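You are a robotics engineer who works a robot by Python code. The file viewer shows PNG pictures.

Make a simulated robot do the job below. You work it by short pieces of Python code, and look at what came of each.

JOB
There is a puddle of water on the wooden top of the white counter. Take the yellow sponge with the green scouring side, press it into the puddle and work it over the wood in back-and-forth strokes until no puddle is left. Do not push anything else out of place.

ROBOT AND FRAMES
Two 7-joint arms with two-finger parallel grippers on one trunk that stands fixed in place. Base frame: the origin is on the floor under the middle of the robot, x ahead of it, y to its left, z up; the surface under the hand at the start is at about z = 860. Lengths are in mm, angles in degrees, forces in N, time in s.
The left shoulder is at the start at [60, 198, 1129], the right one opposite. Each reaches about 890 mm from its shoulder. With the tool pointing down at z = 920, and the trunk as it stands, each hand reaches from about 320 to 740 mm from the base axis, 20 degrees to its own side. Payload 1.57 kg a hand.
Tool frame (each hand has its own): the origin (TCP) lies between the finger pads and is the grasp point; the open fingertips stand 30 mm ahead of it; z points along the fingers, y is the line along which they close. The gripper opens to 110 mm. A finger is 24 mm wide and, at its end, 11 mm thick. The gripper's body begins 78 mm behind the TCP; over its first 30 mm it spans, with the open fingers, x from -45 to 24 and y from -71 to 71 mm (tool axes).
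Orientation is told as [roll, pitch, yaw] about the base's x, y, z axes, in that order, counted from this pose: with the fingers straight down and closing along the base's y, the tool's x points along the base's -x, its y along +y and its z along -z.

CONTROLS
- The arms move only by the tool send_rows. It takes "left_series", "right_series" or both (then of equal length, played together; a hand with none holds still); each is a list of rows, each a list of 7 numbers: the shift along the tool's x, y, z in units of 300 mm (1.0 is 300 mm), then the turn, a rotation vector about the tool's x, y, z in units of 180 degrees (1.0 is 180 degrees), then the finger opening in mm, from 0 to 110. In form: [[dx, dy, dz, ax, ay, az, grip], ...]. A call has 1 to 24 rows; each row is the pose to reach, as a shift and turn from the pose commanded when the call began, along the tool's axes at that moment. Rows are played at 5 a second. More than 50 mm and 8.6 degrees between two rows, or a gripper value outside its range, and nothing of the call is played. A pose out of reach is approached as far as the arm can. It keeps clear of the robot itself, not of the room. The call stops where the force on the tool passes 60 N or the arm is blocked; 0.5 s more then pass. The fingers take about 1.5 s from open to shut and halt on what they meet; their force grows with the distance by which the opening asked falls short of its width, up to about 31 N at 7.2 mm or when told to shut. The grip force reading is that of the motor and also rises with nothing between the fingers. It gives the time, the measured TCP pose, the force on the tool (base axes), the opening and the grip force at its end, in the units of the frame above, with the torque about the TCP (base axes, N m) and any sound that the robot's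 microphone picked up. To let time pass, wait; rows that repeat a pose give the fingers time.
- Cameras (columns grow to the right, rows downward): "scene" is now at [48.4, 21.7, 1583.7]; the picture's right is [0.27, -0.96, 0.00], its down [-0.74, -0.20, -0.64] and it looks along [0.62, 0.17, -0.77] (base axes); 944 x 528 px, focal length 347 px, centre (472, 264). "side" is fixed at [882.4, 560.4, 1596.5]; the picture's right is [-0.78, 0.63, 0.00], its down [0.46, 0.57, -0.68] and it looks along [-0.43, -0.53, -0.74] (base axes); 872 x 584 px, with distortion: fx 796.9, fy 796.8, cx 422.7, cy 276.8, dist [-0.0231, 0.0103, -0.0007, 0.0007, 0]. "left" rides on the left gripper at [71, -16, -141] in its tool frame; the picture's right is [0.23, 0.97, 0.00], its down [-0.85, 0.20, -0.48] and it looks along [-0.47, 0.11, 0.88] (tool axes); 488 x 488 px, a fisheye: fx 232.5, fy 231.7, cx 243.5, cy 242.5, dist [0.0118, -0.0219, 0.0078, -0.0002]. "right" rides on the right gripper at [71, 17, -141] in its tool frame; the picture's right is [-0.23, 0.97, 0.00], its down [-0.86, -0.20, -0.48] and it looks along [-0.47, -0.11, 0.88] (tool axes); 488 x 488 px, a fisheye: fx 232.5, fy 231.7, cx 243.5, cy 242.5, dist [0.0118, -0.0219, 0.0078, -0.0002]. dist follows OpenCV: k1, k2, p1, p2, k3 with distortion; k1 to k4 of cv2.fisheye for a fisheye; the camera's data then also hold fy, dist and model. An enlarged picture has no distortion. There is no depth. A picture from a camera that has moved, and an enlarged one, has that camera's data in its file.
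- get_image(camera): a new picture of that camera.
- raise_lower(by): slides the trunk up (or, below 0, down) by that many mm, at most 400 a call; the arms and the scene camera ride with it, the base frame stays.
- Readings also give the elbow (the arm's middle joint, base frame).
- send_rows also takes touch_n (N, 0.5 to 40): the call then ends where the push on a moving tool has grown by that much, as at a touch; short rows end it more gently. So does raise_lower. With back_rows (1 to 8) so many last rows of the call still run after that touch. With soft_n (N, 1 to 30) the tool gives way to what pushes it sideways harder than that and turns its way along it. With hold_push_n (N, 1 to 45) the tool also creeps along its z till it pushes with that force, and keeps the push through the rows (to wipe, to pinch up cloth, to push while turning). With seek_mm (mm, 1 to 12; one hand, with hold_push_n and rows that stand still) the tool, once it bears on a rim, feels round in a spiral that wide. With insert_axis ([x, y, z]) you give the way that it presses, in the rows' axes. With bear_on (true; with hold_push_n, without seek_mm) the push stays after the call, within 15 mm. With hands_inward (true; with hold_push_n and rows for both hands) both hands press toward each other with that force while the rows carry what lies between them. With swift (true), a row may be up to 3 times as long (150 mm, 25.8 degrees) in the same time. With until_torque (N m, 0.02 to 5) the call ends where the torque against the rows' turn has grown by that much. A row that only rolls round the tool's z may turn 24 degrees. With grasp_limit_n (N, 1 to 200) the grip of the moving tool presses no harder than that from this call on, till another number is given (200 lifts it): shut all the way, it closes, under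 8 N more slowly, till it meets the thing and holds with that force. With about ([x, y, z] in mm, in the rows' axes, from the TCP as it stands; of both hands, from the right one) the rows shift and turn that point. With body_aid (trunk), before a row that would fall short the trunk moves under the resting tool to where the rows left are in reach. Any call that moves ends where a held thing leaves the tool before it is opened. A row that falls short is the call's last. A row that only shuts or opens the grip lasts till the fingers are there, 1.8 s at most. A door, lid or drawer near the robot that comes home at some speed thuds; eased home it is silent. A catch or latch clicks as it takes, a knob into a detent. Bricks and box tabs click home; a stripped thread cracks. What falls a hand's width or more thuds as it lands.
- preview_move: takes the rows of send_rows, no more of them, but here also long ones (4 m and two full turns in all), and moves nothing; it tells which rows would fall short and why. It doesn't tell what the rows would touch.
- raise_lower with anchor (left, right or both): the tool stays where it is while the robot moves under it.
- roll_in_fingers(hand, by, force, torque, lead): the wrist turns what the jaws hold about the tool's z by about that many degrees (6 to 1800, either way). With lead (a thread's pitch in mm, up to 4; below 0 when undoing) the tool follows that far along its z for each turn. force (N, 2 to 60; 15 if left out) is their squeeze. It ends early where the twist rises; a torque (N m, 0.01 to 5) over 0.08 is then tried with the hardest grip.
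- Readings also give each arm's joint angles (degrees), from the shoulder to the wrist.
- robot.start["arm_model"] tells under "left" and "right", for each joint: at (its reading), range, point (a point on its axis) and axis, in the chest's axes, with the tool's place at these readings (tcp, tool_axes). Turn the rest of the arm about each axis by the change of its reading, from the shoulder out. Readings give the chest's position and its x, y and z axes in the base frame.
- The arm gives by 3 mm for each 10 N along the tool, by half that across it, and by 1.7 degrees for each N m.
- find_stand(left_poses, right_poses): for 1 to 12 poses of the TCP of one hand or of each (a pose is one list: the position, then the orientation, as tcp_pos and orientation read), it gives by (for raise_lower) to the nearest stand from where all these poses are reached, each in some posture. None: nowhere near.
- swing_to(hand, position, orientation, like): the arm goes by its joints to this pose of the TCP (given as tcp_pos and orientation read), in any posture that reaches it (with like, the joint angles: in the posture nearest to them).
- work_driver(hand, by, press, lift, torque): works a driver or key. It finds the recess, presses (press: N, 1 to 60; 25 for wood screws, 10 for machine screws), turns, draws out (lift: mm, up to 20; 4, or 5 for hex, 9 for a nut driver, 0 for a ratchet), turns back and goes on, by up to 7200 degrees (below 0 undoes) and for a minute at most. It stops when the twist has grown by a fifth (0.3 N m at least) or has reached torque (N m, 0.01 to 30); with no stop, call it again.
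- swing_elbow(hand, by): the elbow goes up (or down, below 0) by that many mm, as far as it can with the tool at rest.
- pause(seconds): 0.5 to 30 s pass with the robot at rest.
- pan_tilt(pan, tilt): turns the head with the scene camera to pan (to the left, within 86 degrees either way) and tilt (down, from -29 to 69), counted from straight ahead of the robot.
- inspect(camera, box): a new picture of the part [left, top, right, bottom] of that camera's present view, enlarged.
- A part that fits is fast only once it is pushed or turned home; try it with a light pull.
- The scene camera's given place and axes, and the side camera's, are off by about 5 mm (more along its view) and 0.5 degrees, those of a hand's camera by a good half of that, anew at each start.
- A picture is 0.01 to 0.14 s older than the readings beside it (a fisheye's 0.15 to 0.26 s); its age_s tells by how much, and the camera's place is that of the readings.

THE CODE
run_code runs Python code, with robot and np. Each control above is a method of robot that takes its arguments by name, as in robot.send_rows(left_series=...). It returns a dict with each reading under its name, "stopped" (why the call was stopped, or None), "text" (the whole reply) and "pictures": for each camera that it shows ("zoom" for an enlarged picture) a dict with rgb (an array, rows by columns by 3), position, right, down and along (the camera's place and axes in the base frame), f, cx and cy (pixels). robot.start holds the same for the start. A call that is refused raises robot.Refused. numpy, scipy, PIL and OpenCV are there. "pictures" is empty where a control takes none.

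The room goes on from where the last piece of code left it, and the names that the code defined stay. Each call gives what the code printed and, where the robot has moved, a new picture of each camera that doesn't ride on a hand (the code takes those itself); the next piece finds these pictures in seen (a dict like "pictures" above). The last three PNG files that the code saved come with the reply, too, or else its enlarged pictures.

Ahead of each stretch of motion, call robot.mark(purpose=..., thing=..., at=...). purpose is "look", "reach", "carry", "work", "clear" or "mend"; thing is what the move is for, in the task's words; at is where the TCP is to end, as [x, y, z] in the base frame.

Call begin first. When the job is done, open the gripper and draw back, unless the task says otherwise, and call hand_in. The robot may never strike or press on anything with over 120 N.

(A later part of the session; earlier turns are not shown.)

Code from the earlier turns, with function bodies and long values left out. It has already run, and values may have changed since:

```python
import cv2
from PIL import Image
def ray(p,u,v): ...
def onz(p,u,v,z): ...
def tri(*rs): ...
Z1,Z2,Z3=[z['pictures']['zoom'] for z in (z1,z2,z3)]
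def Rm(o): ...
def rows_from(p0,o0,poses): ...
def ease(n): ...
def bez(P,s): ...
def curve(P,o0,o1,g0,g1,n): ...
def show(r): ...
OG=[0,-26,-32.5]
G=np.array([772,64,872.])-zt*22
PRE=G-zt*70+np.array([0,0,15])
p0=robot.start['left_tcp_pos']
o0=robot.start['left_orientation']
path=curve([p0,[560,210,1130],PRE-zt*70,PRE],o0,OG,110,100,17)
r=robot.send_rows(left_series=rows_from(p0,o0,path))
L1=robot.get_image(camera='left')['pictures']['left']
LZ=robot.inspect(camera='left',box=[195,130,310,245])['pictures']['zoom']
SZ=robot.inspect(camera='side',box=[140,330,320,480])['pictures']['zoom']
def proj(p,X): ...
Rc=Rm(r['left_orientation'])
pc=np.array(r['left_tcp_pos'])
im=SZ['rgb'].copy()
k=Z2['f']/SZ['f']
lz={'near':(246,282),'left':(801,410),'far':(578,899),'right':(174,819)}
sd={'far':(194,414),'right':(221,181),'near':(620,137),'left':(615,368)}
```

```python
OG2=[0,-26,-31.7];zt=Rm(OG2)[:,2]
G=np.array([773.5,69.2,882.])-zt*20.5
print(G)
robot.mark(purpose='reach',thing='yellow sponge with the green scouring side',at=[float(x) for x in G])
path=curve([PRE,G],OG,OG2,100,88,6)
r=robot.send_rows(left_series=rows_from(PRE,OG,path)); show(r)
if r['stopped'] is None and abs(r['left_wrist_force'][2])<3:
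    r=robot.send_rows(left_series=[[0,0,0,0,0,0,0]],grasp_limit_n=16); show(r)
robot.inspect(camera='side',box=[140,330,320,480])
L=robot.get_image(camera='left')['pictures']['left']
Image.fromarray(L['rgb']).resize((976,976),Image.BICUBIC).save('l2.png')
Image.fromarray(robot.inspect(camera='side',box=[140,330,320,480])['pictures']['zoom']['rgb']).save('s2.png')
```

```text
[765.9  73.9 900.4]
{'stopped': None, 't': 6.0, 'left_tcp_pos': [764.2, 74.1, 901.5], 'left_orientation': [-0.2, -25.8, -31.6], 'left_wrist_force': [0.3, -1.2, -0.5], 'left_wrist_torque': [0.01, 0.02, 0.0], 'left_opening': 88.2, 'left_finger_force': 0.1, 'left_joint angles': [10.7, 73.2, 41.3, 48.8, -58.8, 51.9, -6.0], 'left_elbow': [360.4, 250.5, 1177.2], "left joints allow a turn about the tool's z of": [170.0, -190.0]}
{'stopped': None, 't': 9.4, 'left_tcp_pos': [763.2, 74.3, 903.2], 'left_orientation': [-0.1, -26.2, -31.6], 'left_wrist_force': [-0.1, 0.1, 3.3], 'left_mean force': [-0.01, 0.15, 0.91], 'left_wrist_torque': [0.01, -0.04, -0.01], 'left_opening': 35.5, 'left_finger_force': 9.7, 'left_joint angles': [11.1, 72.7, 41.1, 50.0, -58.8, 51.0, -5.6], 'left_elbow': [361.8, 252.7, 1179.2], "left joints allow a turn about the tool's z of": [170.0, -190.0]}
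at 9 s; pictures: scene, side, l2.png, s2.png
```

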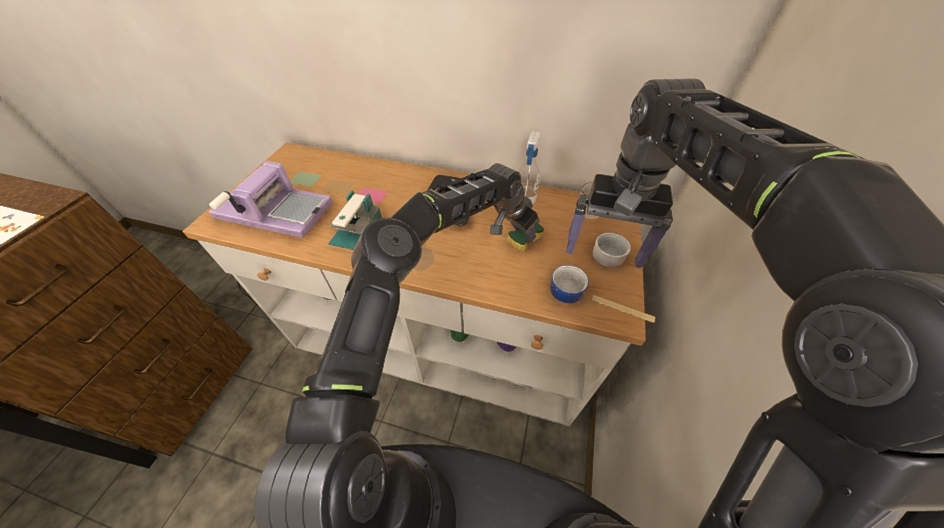

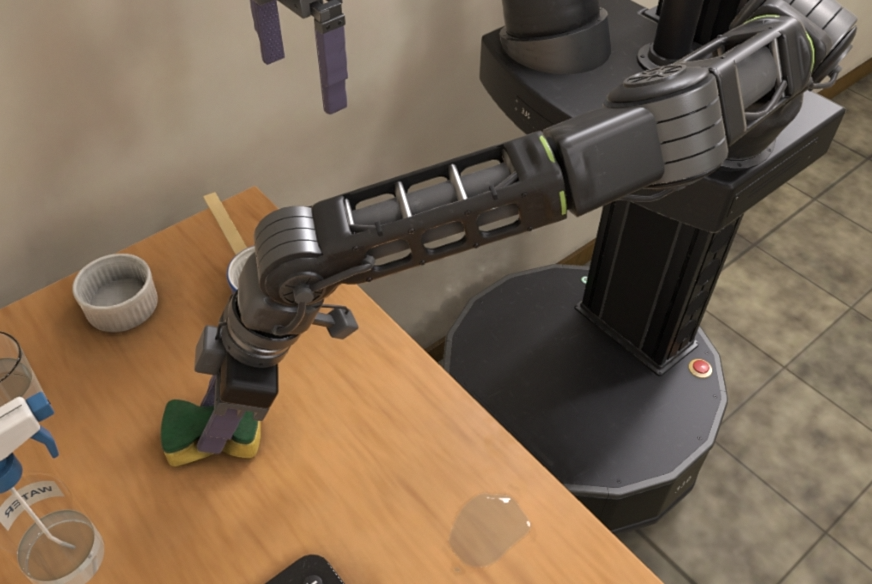

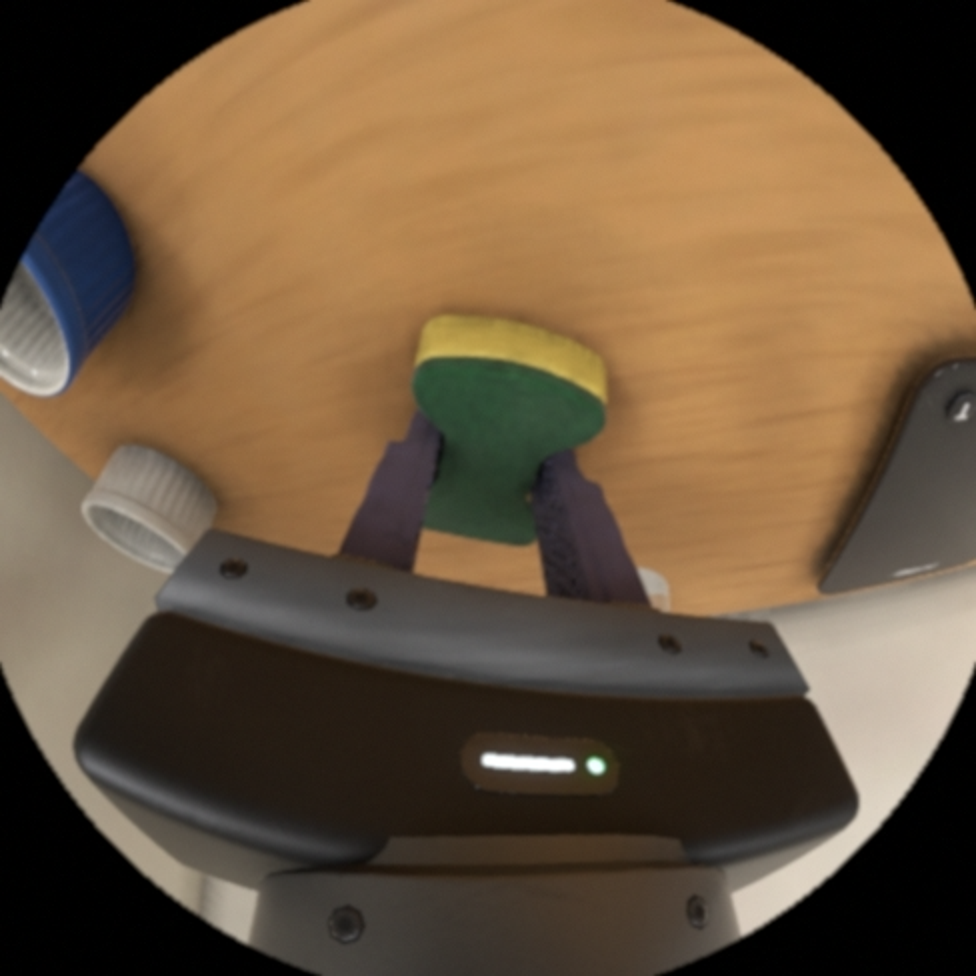

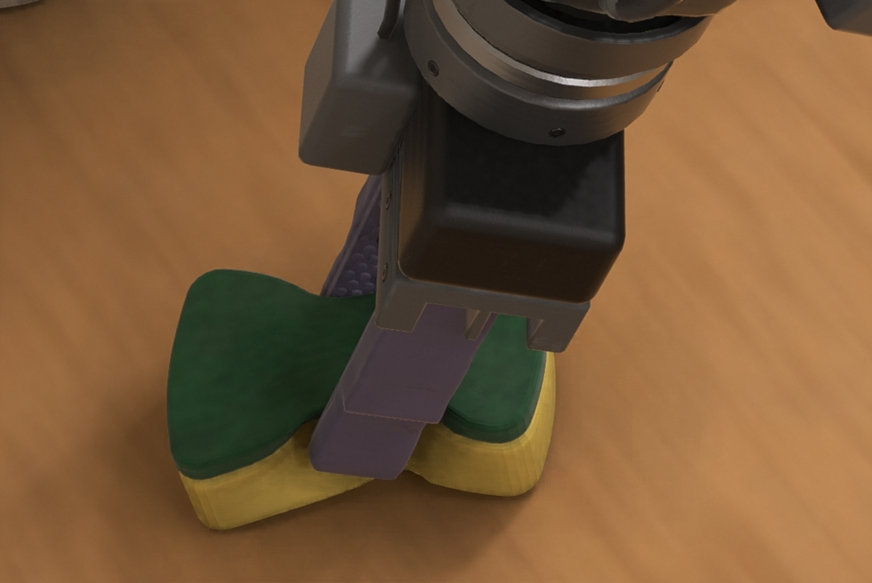

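```python
OW=[0,-26,0]
A=np.array([611,328,918.])
GR=39
path=curve([G,G+[-10,6,85],A+[10,-25,75],A],OG2,OW,GR,GR,14)
# keep the yaw till it is lifted
e=np.clip((ease(14)-0.06)/0.88,0,1)
path=[(p,np.array(OG2)*(1-x)+np.array(OW)*x,g) for (p,o,g),x in zip(path,e)]
rows=rows_from(G,OG2,path)
print(robot.preview_move(left_series=rows+rows_from(G,OG2,[([611,328,895],OW,GR),([600,390,895],OW,GR),([630,270,895],OW,GR)]))['text'])
robot.mark(purpose='carry',thing='yellow sponge to the puddle',at=[float(x) for x in A])
r=robot.send_rows(left_series=rows); show(r)
L=robot.get_image(camera='left')['pictures']['left']
Image.fromarray(L['rgb']).resize((976,976),Image.BICUBIC).save('l3.png')
Image.fromarray(robot.inspect(camera='side',box=[380,420,620,584])['pictures']['zoom']['rgb']).save('s3.png')
```

```text
every row is in reach
{'stopped': None, 't': 13.1, 'left_tcp_pos': [609.6, 329.3, 919.7], 'left_orientation': [-0.1, -26.3, 0.1], 'left_wrist_force': [1.2, -0.2, -0.4], 'left_wrist_torque': [0.03, 0.01, 0.0], 'left_opening': 40.8, 'left_finger_force': 7.2, 'left_joint angles': [40.8, 33.1, 32.1, 102.7, -62.3, 29.3, 28.6], 'left_elbow': [215.5, 384.4, 1318.2], "left joints allow a turn about the tool's z of": [200.0, -240.0]}
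at 13 s; pictures: scene, side, l3.png, s3.png
```

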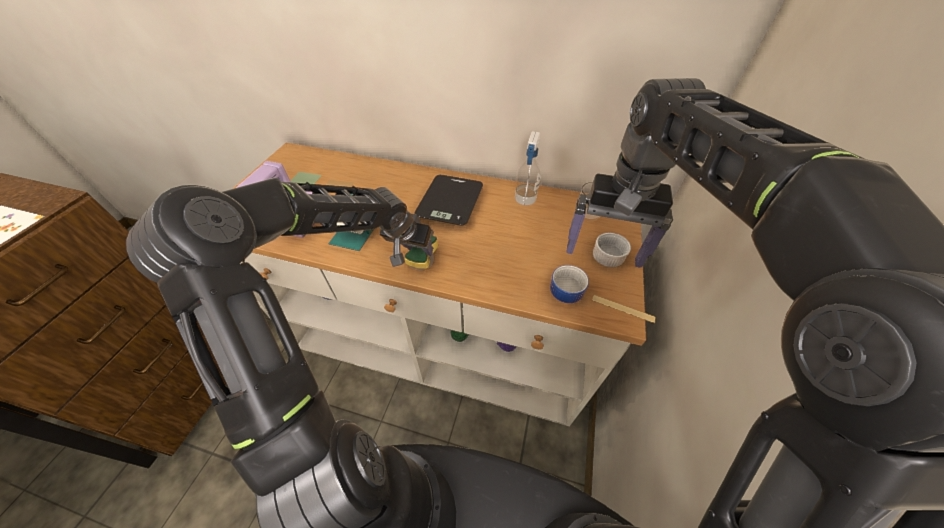

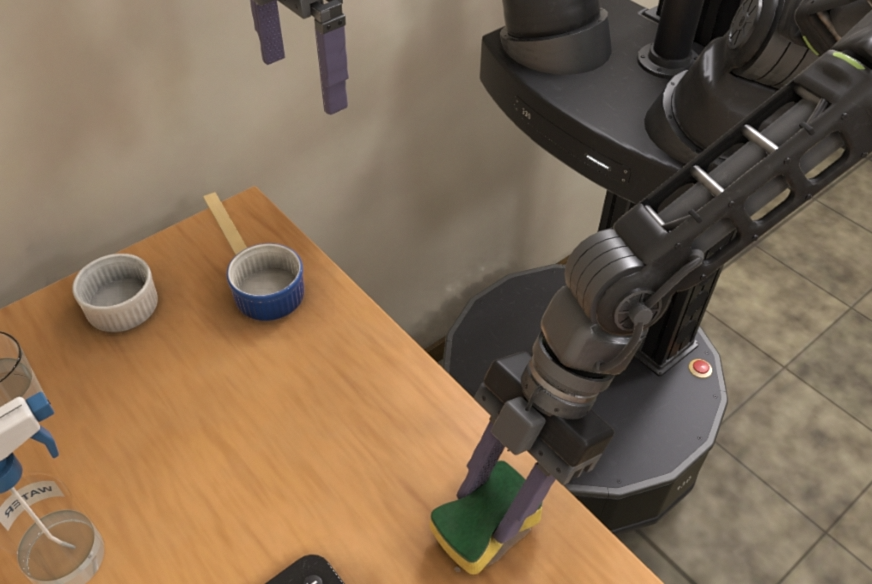

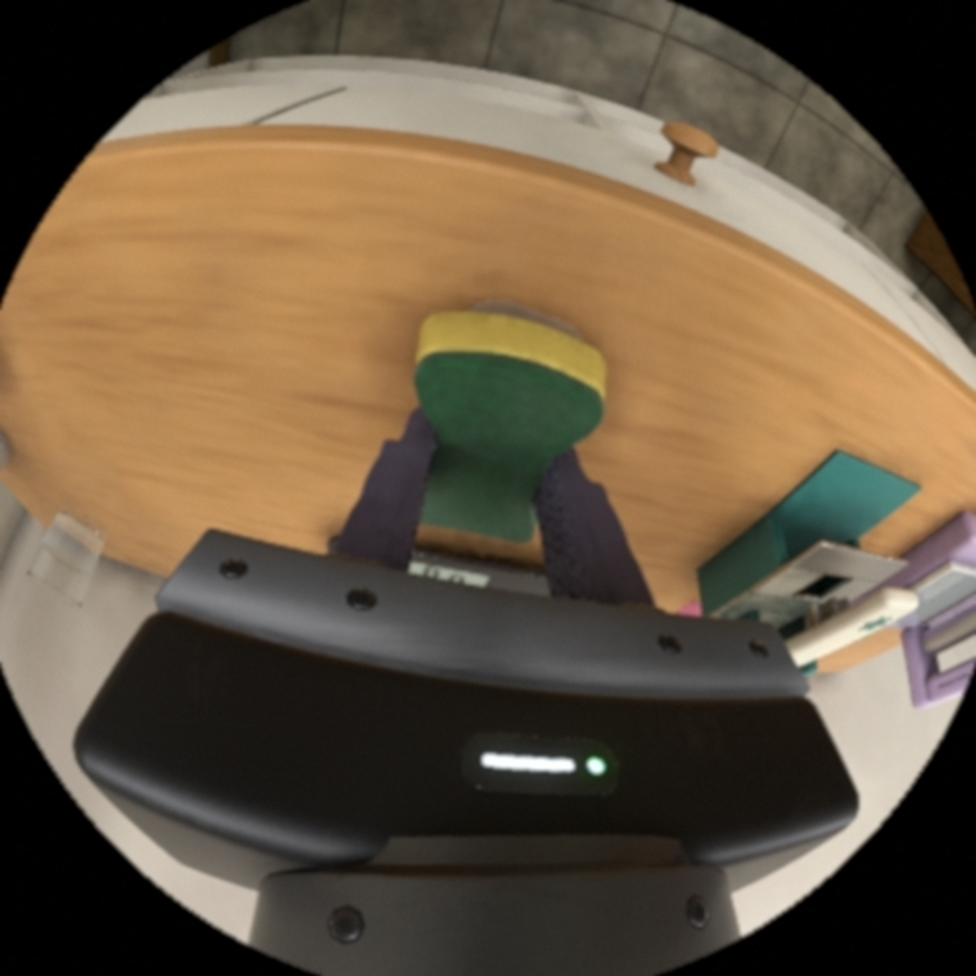

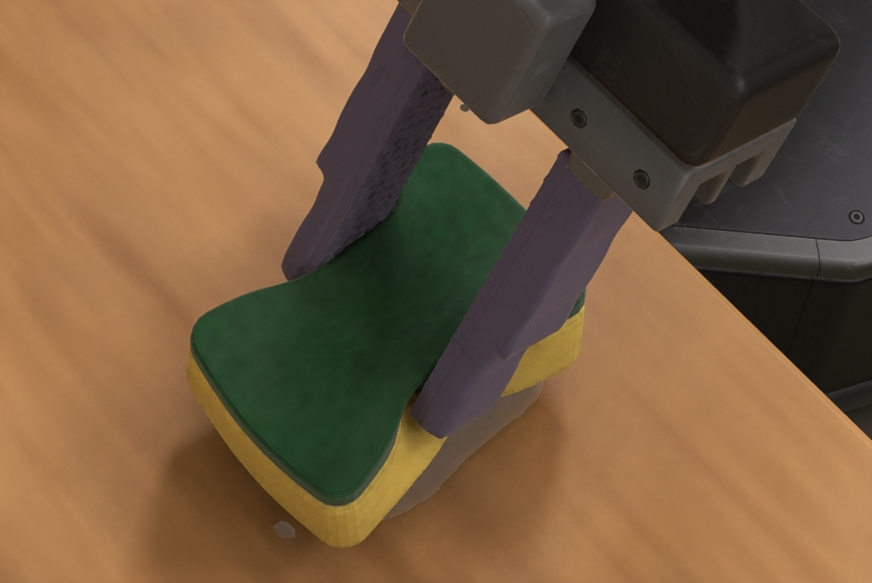

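```python
B=np.array([614,328,894.])
robot.mark(purpose='work',thing='press the sponge into the puddle',at=[float(x) for x in B])
path=[(A+(B-A)*s,OW,GR) for s in (0.2,0.4,0.55,0.67,0.78,0.86,0.93,1.0)]
r=robot.send_rows(left_series=rows_from(A,OW,path),touch_n=5); show(r)
L=robot.get_image(camera='left')['pictures']['left']
Image.fromarray(L['rgb']).resize((976,976),Image.BICUBIC).save('l4.png')
Image.fromarray(robot.inspect(camera='side',box=[380,420,620,584])['pictures']['zoom']['rgb']).save('s4.png')
```

```text
{'stopped': "stopped in row 8 (left hand): the force on the tool changed by as much as was asked; the commanded pose now lies on the row's line, as far along as the tool got", 't': 15.2, 'left_tcp_pos': [611.5, 328.9, 901.0], 'left_orientation': [-0.1, -26.3, 0.1], 'left_wrist_force': [-0.2, 0.6, 3.3], 'left_wrist_torque': [-0.04, -0.01, 0.04], 'left_opening': 40.6, 'left_finger_force': 7.7, 'left_joint angles': [40.6, 35.7, 31.2, 102.1, -66.1, 28.1, 31.3], 'left_elbow': [227.4, 390.3, 1304.8], "left joints allow a turn about the tool's z of": [210.0, -240.0]}
at 15 s; pictures: scene, side, l4.png, s4.png
```

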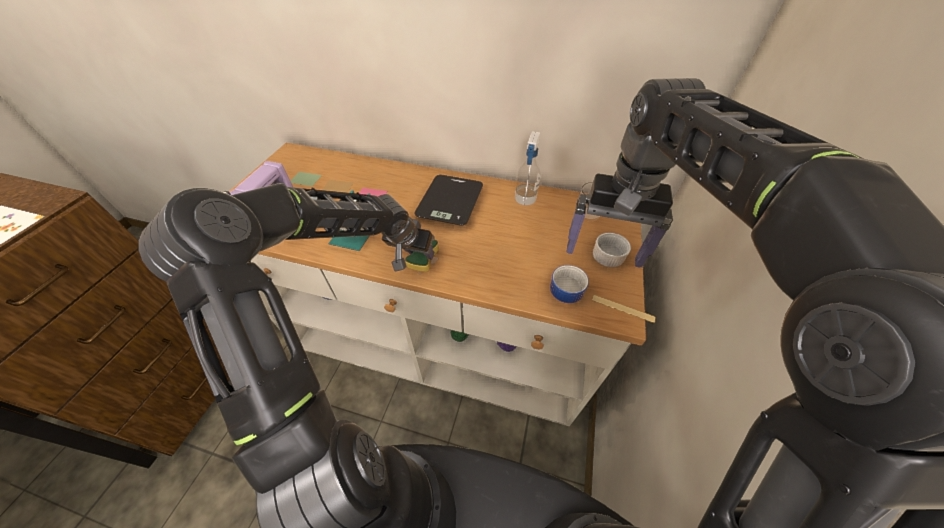

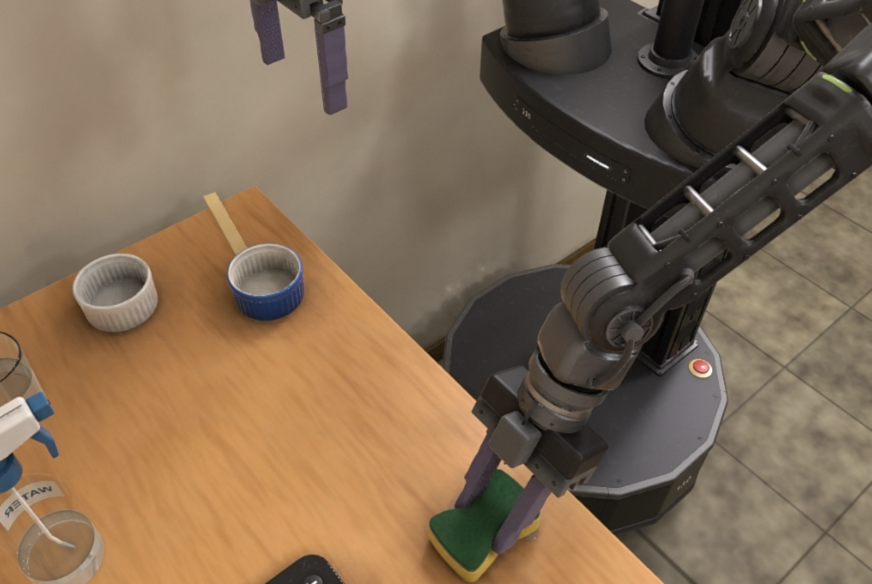

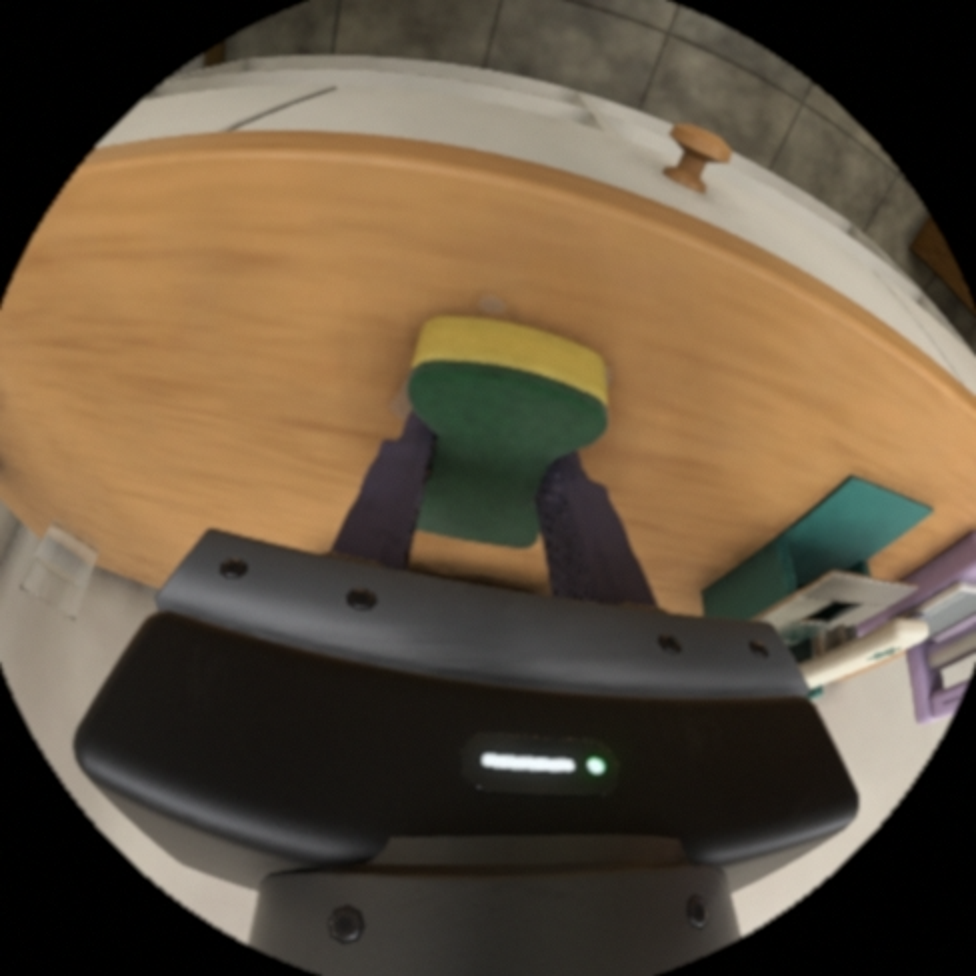

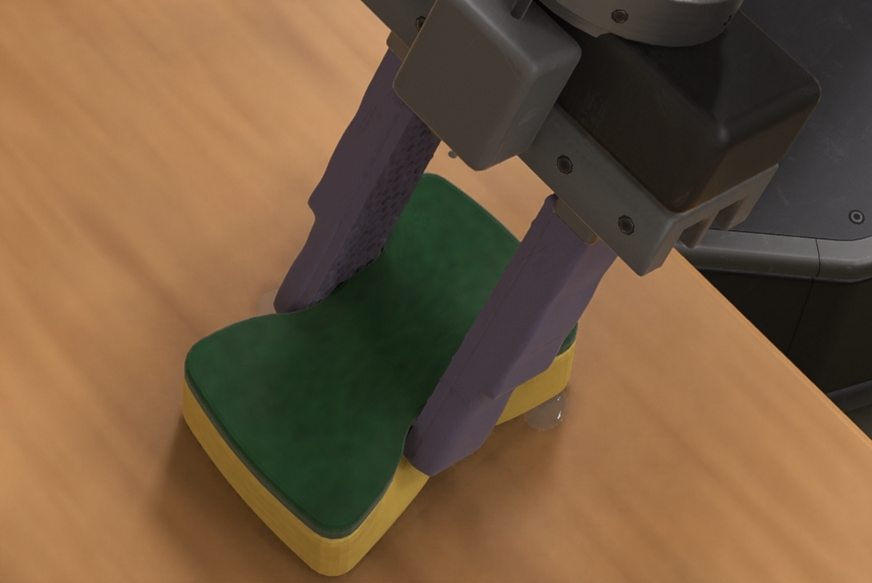

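```python
print('front drop',onz(L,245,152,860),'right',onz(L,200,203,860))
W=np.array([611.5,328.9,901.0])   # reference for relative strokes
path=[]
for i in range(1,22):
    y=50*np.sin(2*np.pi*i/12)
    x=np.interp(i,[0,3,9,15,21],[0,-18,-18,0,12])
    z=-2.5*min(1,i/2)
    path.append((W+[x,y,z],OW,GR))
robot.mark(purpose='work',thing='wipe the puddle with the sponge in back-and-forth strokes',at=[float(x) for x in path[-1][0]])
r=robot.send_rows(left_series=rows_from(W,OW,path)); show(r)
W1=path[-1][0]
L=robot.get_image(camera='left')['pictures']['left']
Image.fromarray(L['rgb']).resize((976,976),Image.BICUBIC).save('l5.png')
Image.fromarray(robot.inspect(camera='side',box=[380,420,620,584])['pictures']['zoom']['rgb']).save('s5.png')
```

```text
front drop [570.8 317.6 860. ] right [629.4 291.2 860. ]
{'stopped': None, 't': 19.9, 'left_tcp_pos': [623.2, 281.1, 898.7], 'left_orientation': [0.2, -26.4, 0.1], 'left_wrist_force': [-0.9, 3.1, 4.1], 'left_wrist_torque': [0.14, -0.02, 0.01], 'left_opening': 40.6, 'left_finger_force': 7.7, 'left_joint angles': [32.2, 37.4, 27.9, 102.1, -71.2, 29.3, 41.7], 'left_elbow': [249.2, 370.0, 1309.8], "left joints allow a turn about the tool's z of": [210.0, -230.0]}
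at 20 s; pictures: scene, side, l5.png, s5.png
```

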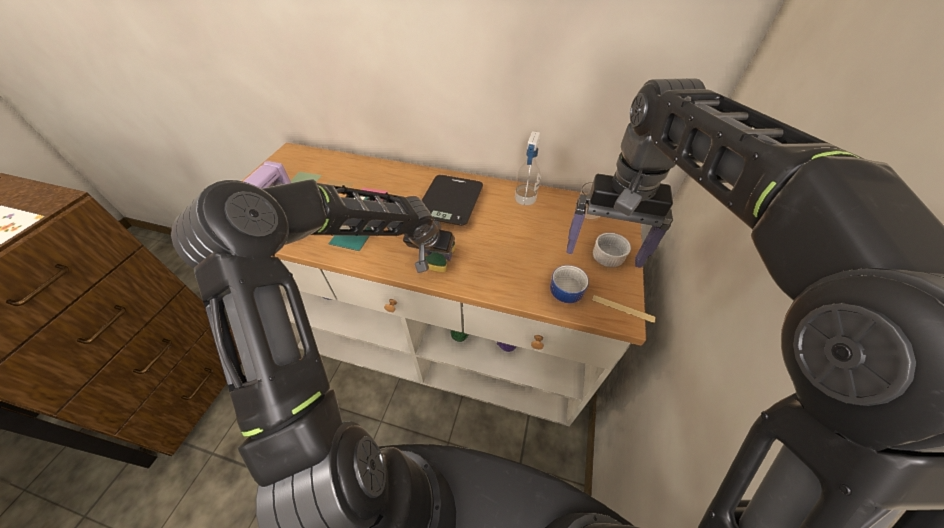

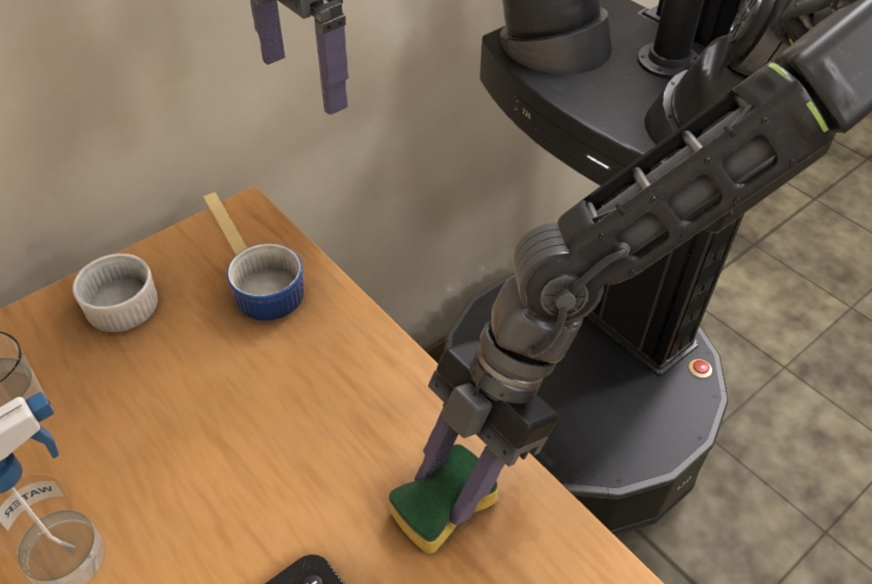

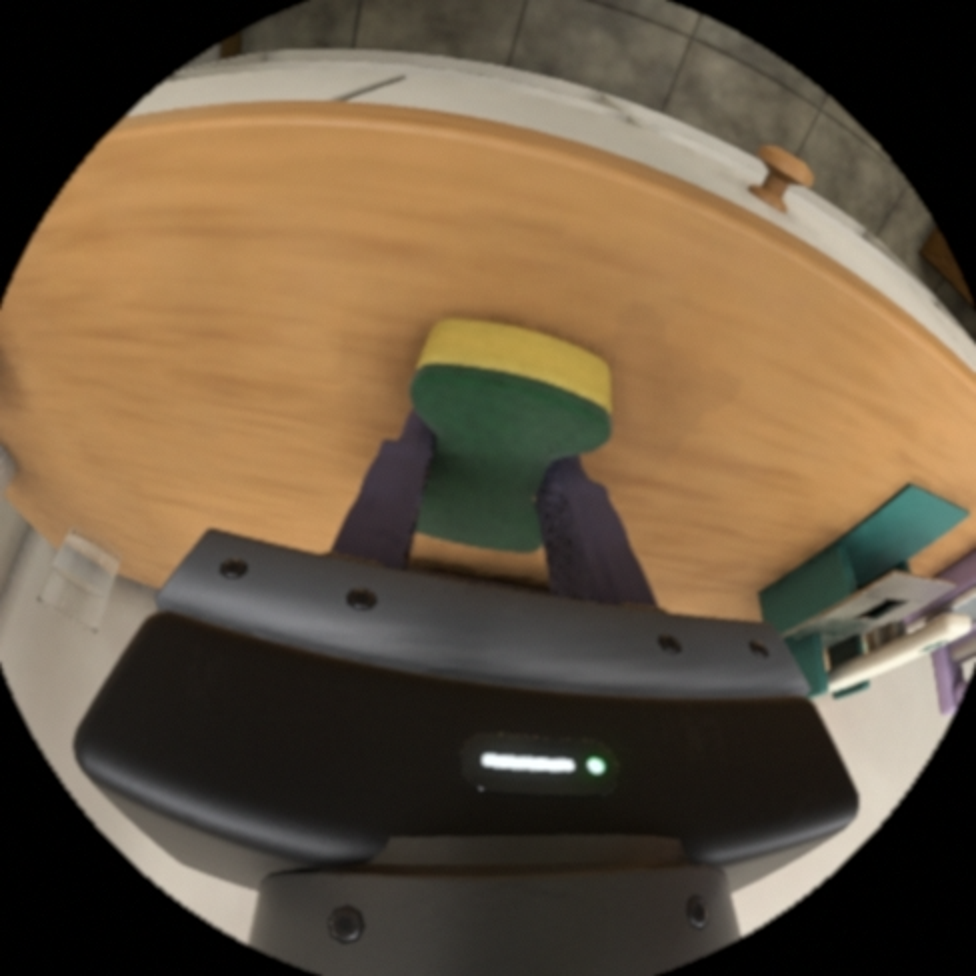

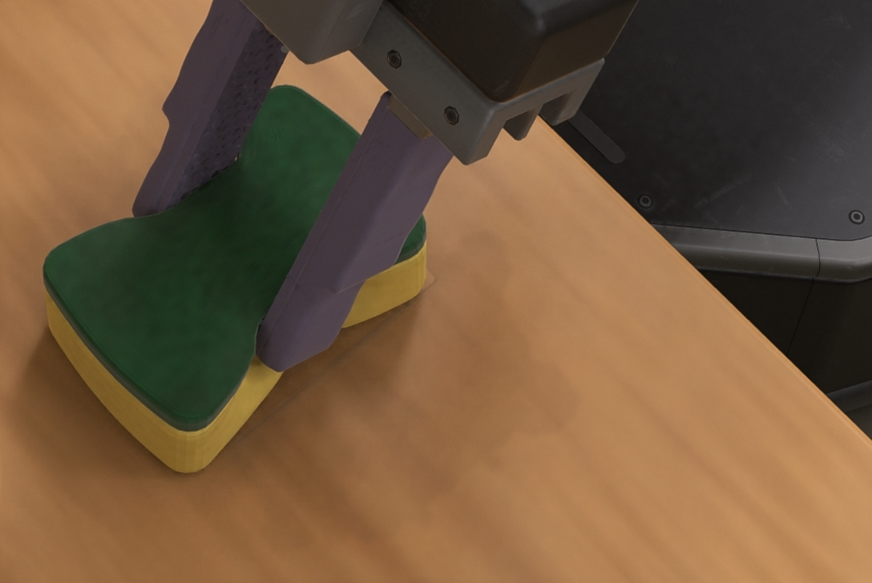

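```python
path=[]
for i in range(1,25):
    y=-np.interp(i,[0,12,24],[50,50,60])*np.cos(2*np.pi*i/12)
    x=np.interp(i,[0,6,12,18,24],[12,10,0,-12,-6])
    z=-2.5-1.0*min(1,i/2)
    path.append((W+[x,y,z],OW,GR))
robot.mark(purpose='work',thing='wipe the puddle with the sponge in back-and-forth strokes',at=[float(x) for x in path[-1][0]])
r=robot.send_rows(left_series=rows_from(W1,OW,path)); show(r)
W2=path[-1][0]
L=robot.get_image(camera='left')['pictures']['left']
Image.fromarray(L['rgb']).resize((976,976),Image.BICUBIC).save('l6.png')
Image.fromarray(robot.inspect(camera='side',box=[380,420,620,584])['pictures']['zoom']['rgb']).save('s6.png')
```

```text
{'stopped': None, 't': 25.0, 'left_tcp_pos': [606.1, 270.8, 899.9], 'left_orientation': [0.4, -26.3, 0.1], 'left_wrist_force': [0.0, 2.6, 4.7], 'left_wrist_torque': [0.13, -0.05, 0.06], 'left_opening': 40.6, 'left_finger_force': 8.2, 'left_joint angles': [29.4, 34.5, 24.8, 106.7, -72.5, 27.3, 46.0], 'left_elbow': [243.8, 358.7, 1320.6], "left joints allow a turn about the tool's z of": [220.0, -240.0]}
at 25 s; pictures: scene, side, l6.png, s6.png
```

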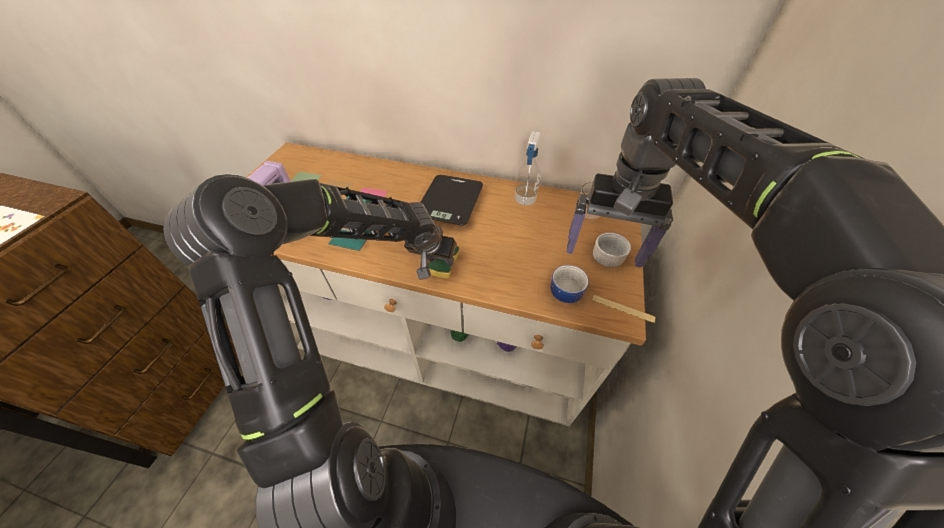

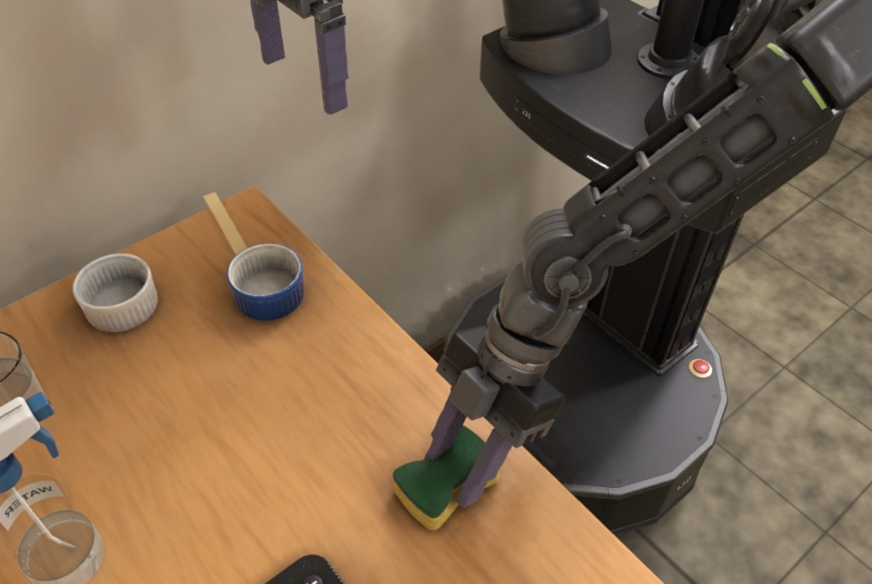

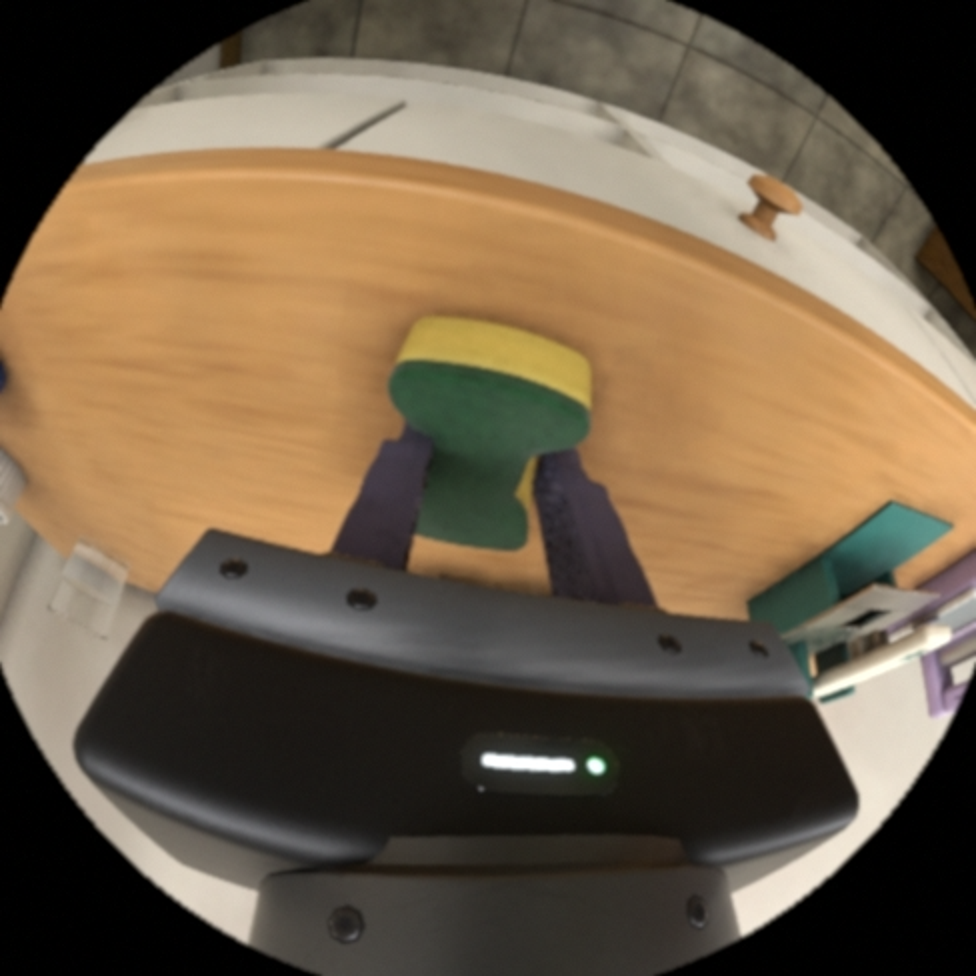

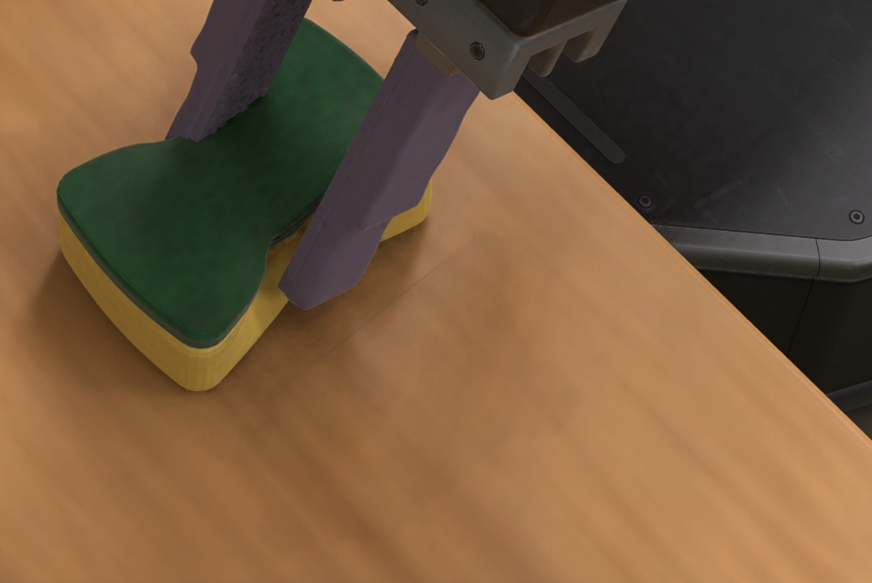

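```python
q=robot.inspect(camera='side',box=[400,450,600,584])['pictures']['zoom']['rgb']
g=q.astype(float);m=np.median(g[300:,100:600].reshape(-1,3),axis=0)
Image.fromarray(np.clip((g-m)*3+140,0,255).astype(np.uint8)).save('e1.png')
Image.fromarray(robot.inspect(camera='left',box=[270,130,420,290])['pictures']['zoom']['rgb']).resize((976,976),Image.BICUBIC).save('e2.png')
Image.fromarray(robot.inspect(camera='scene',box=[360,220,490,295])['pictures']['zoom']['rgb']).save('e3.png')
```

```text
at 25 s; pictures: e1.png, e2.png, e3.png
```

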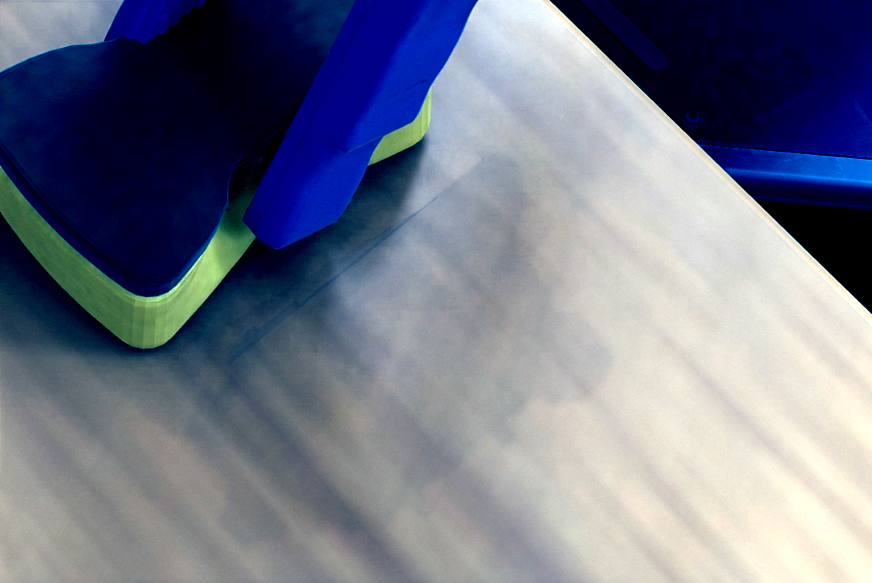

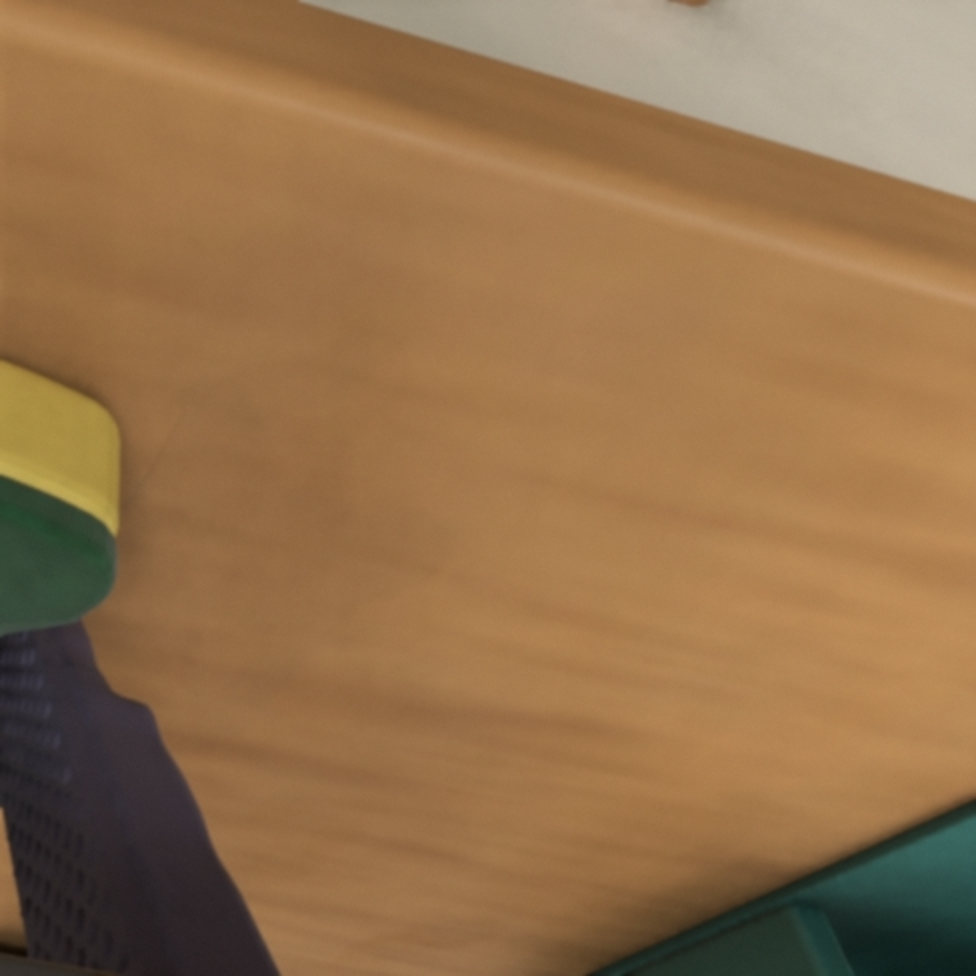

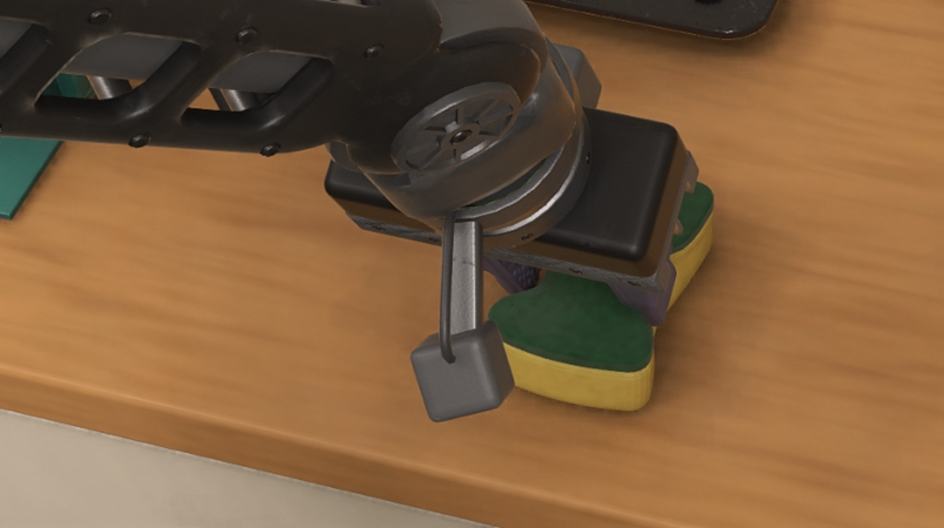

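```python
P0=np.array([606.5,268.5,896.5])  # estimate of the commanded pose
H=G+[0,0,16]
path=curve([P0,P0+[3,-3,75],H+[-15,15,55],H],OW,OG2,GR,GR,14)
e=np.clip((ease(14)-0.06)/0.88,0,1)
path=[(p,np.array(OW)*(1-x)+np.array(OG2)*x,g) for (p,o,g),x in zip(path,e)]
robot.mark(purpose='carry',thing='yellow sponge back to its place',at=[float(x) for x in G])
r=robot.send_rows(left_series=rows_from(P0,OW,path)); show(r)
L=robot.get_image(camera='left')['pictures']['left']
Image.fromarray(L['rgb']).resize((976,976),Image.BICUBIC).save('l7.png')
Image.fromarray(robot.inspect(camera='side',box=[370,410,630,584])['pictures']['zoom']['rgb']).save('s7.png')
Image.fromarray(robot.inspect(camera='side',box=[140,330,320,480])['pictures']['zoom']['rgb']).save('s7b.png')
```

```text
{'stopped': None, 't': 28.1, 'left_tcp_pos': [764.7, 72.8, 916.8], 'left_orientation': [0.3, -26.1, -31.6], 'left_wrist_force': [0.7, 0.1, -0.1], 'left_wrist_torque': [-0.01, 0.01, 0.01], 'left_opening': 40.5, 'left_finger_force': 7.6, 'left_joint angles': [9.6, 71.3, 39.8, 49.3, -57.0, 52.1, -5.8], 'left_elbow': [362.4, 249.4, 1189.7], "left joints allow a turn about the tool's z of": [170.0, -190.0]}
at 28 s; pictures: scene, side, l7.png, s7.png, s7b.png
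```

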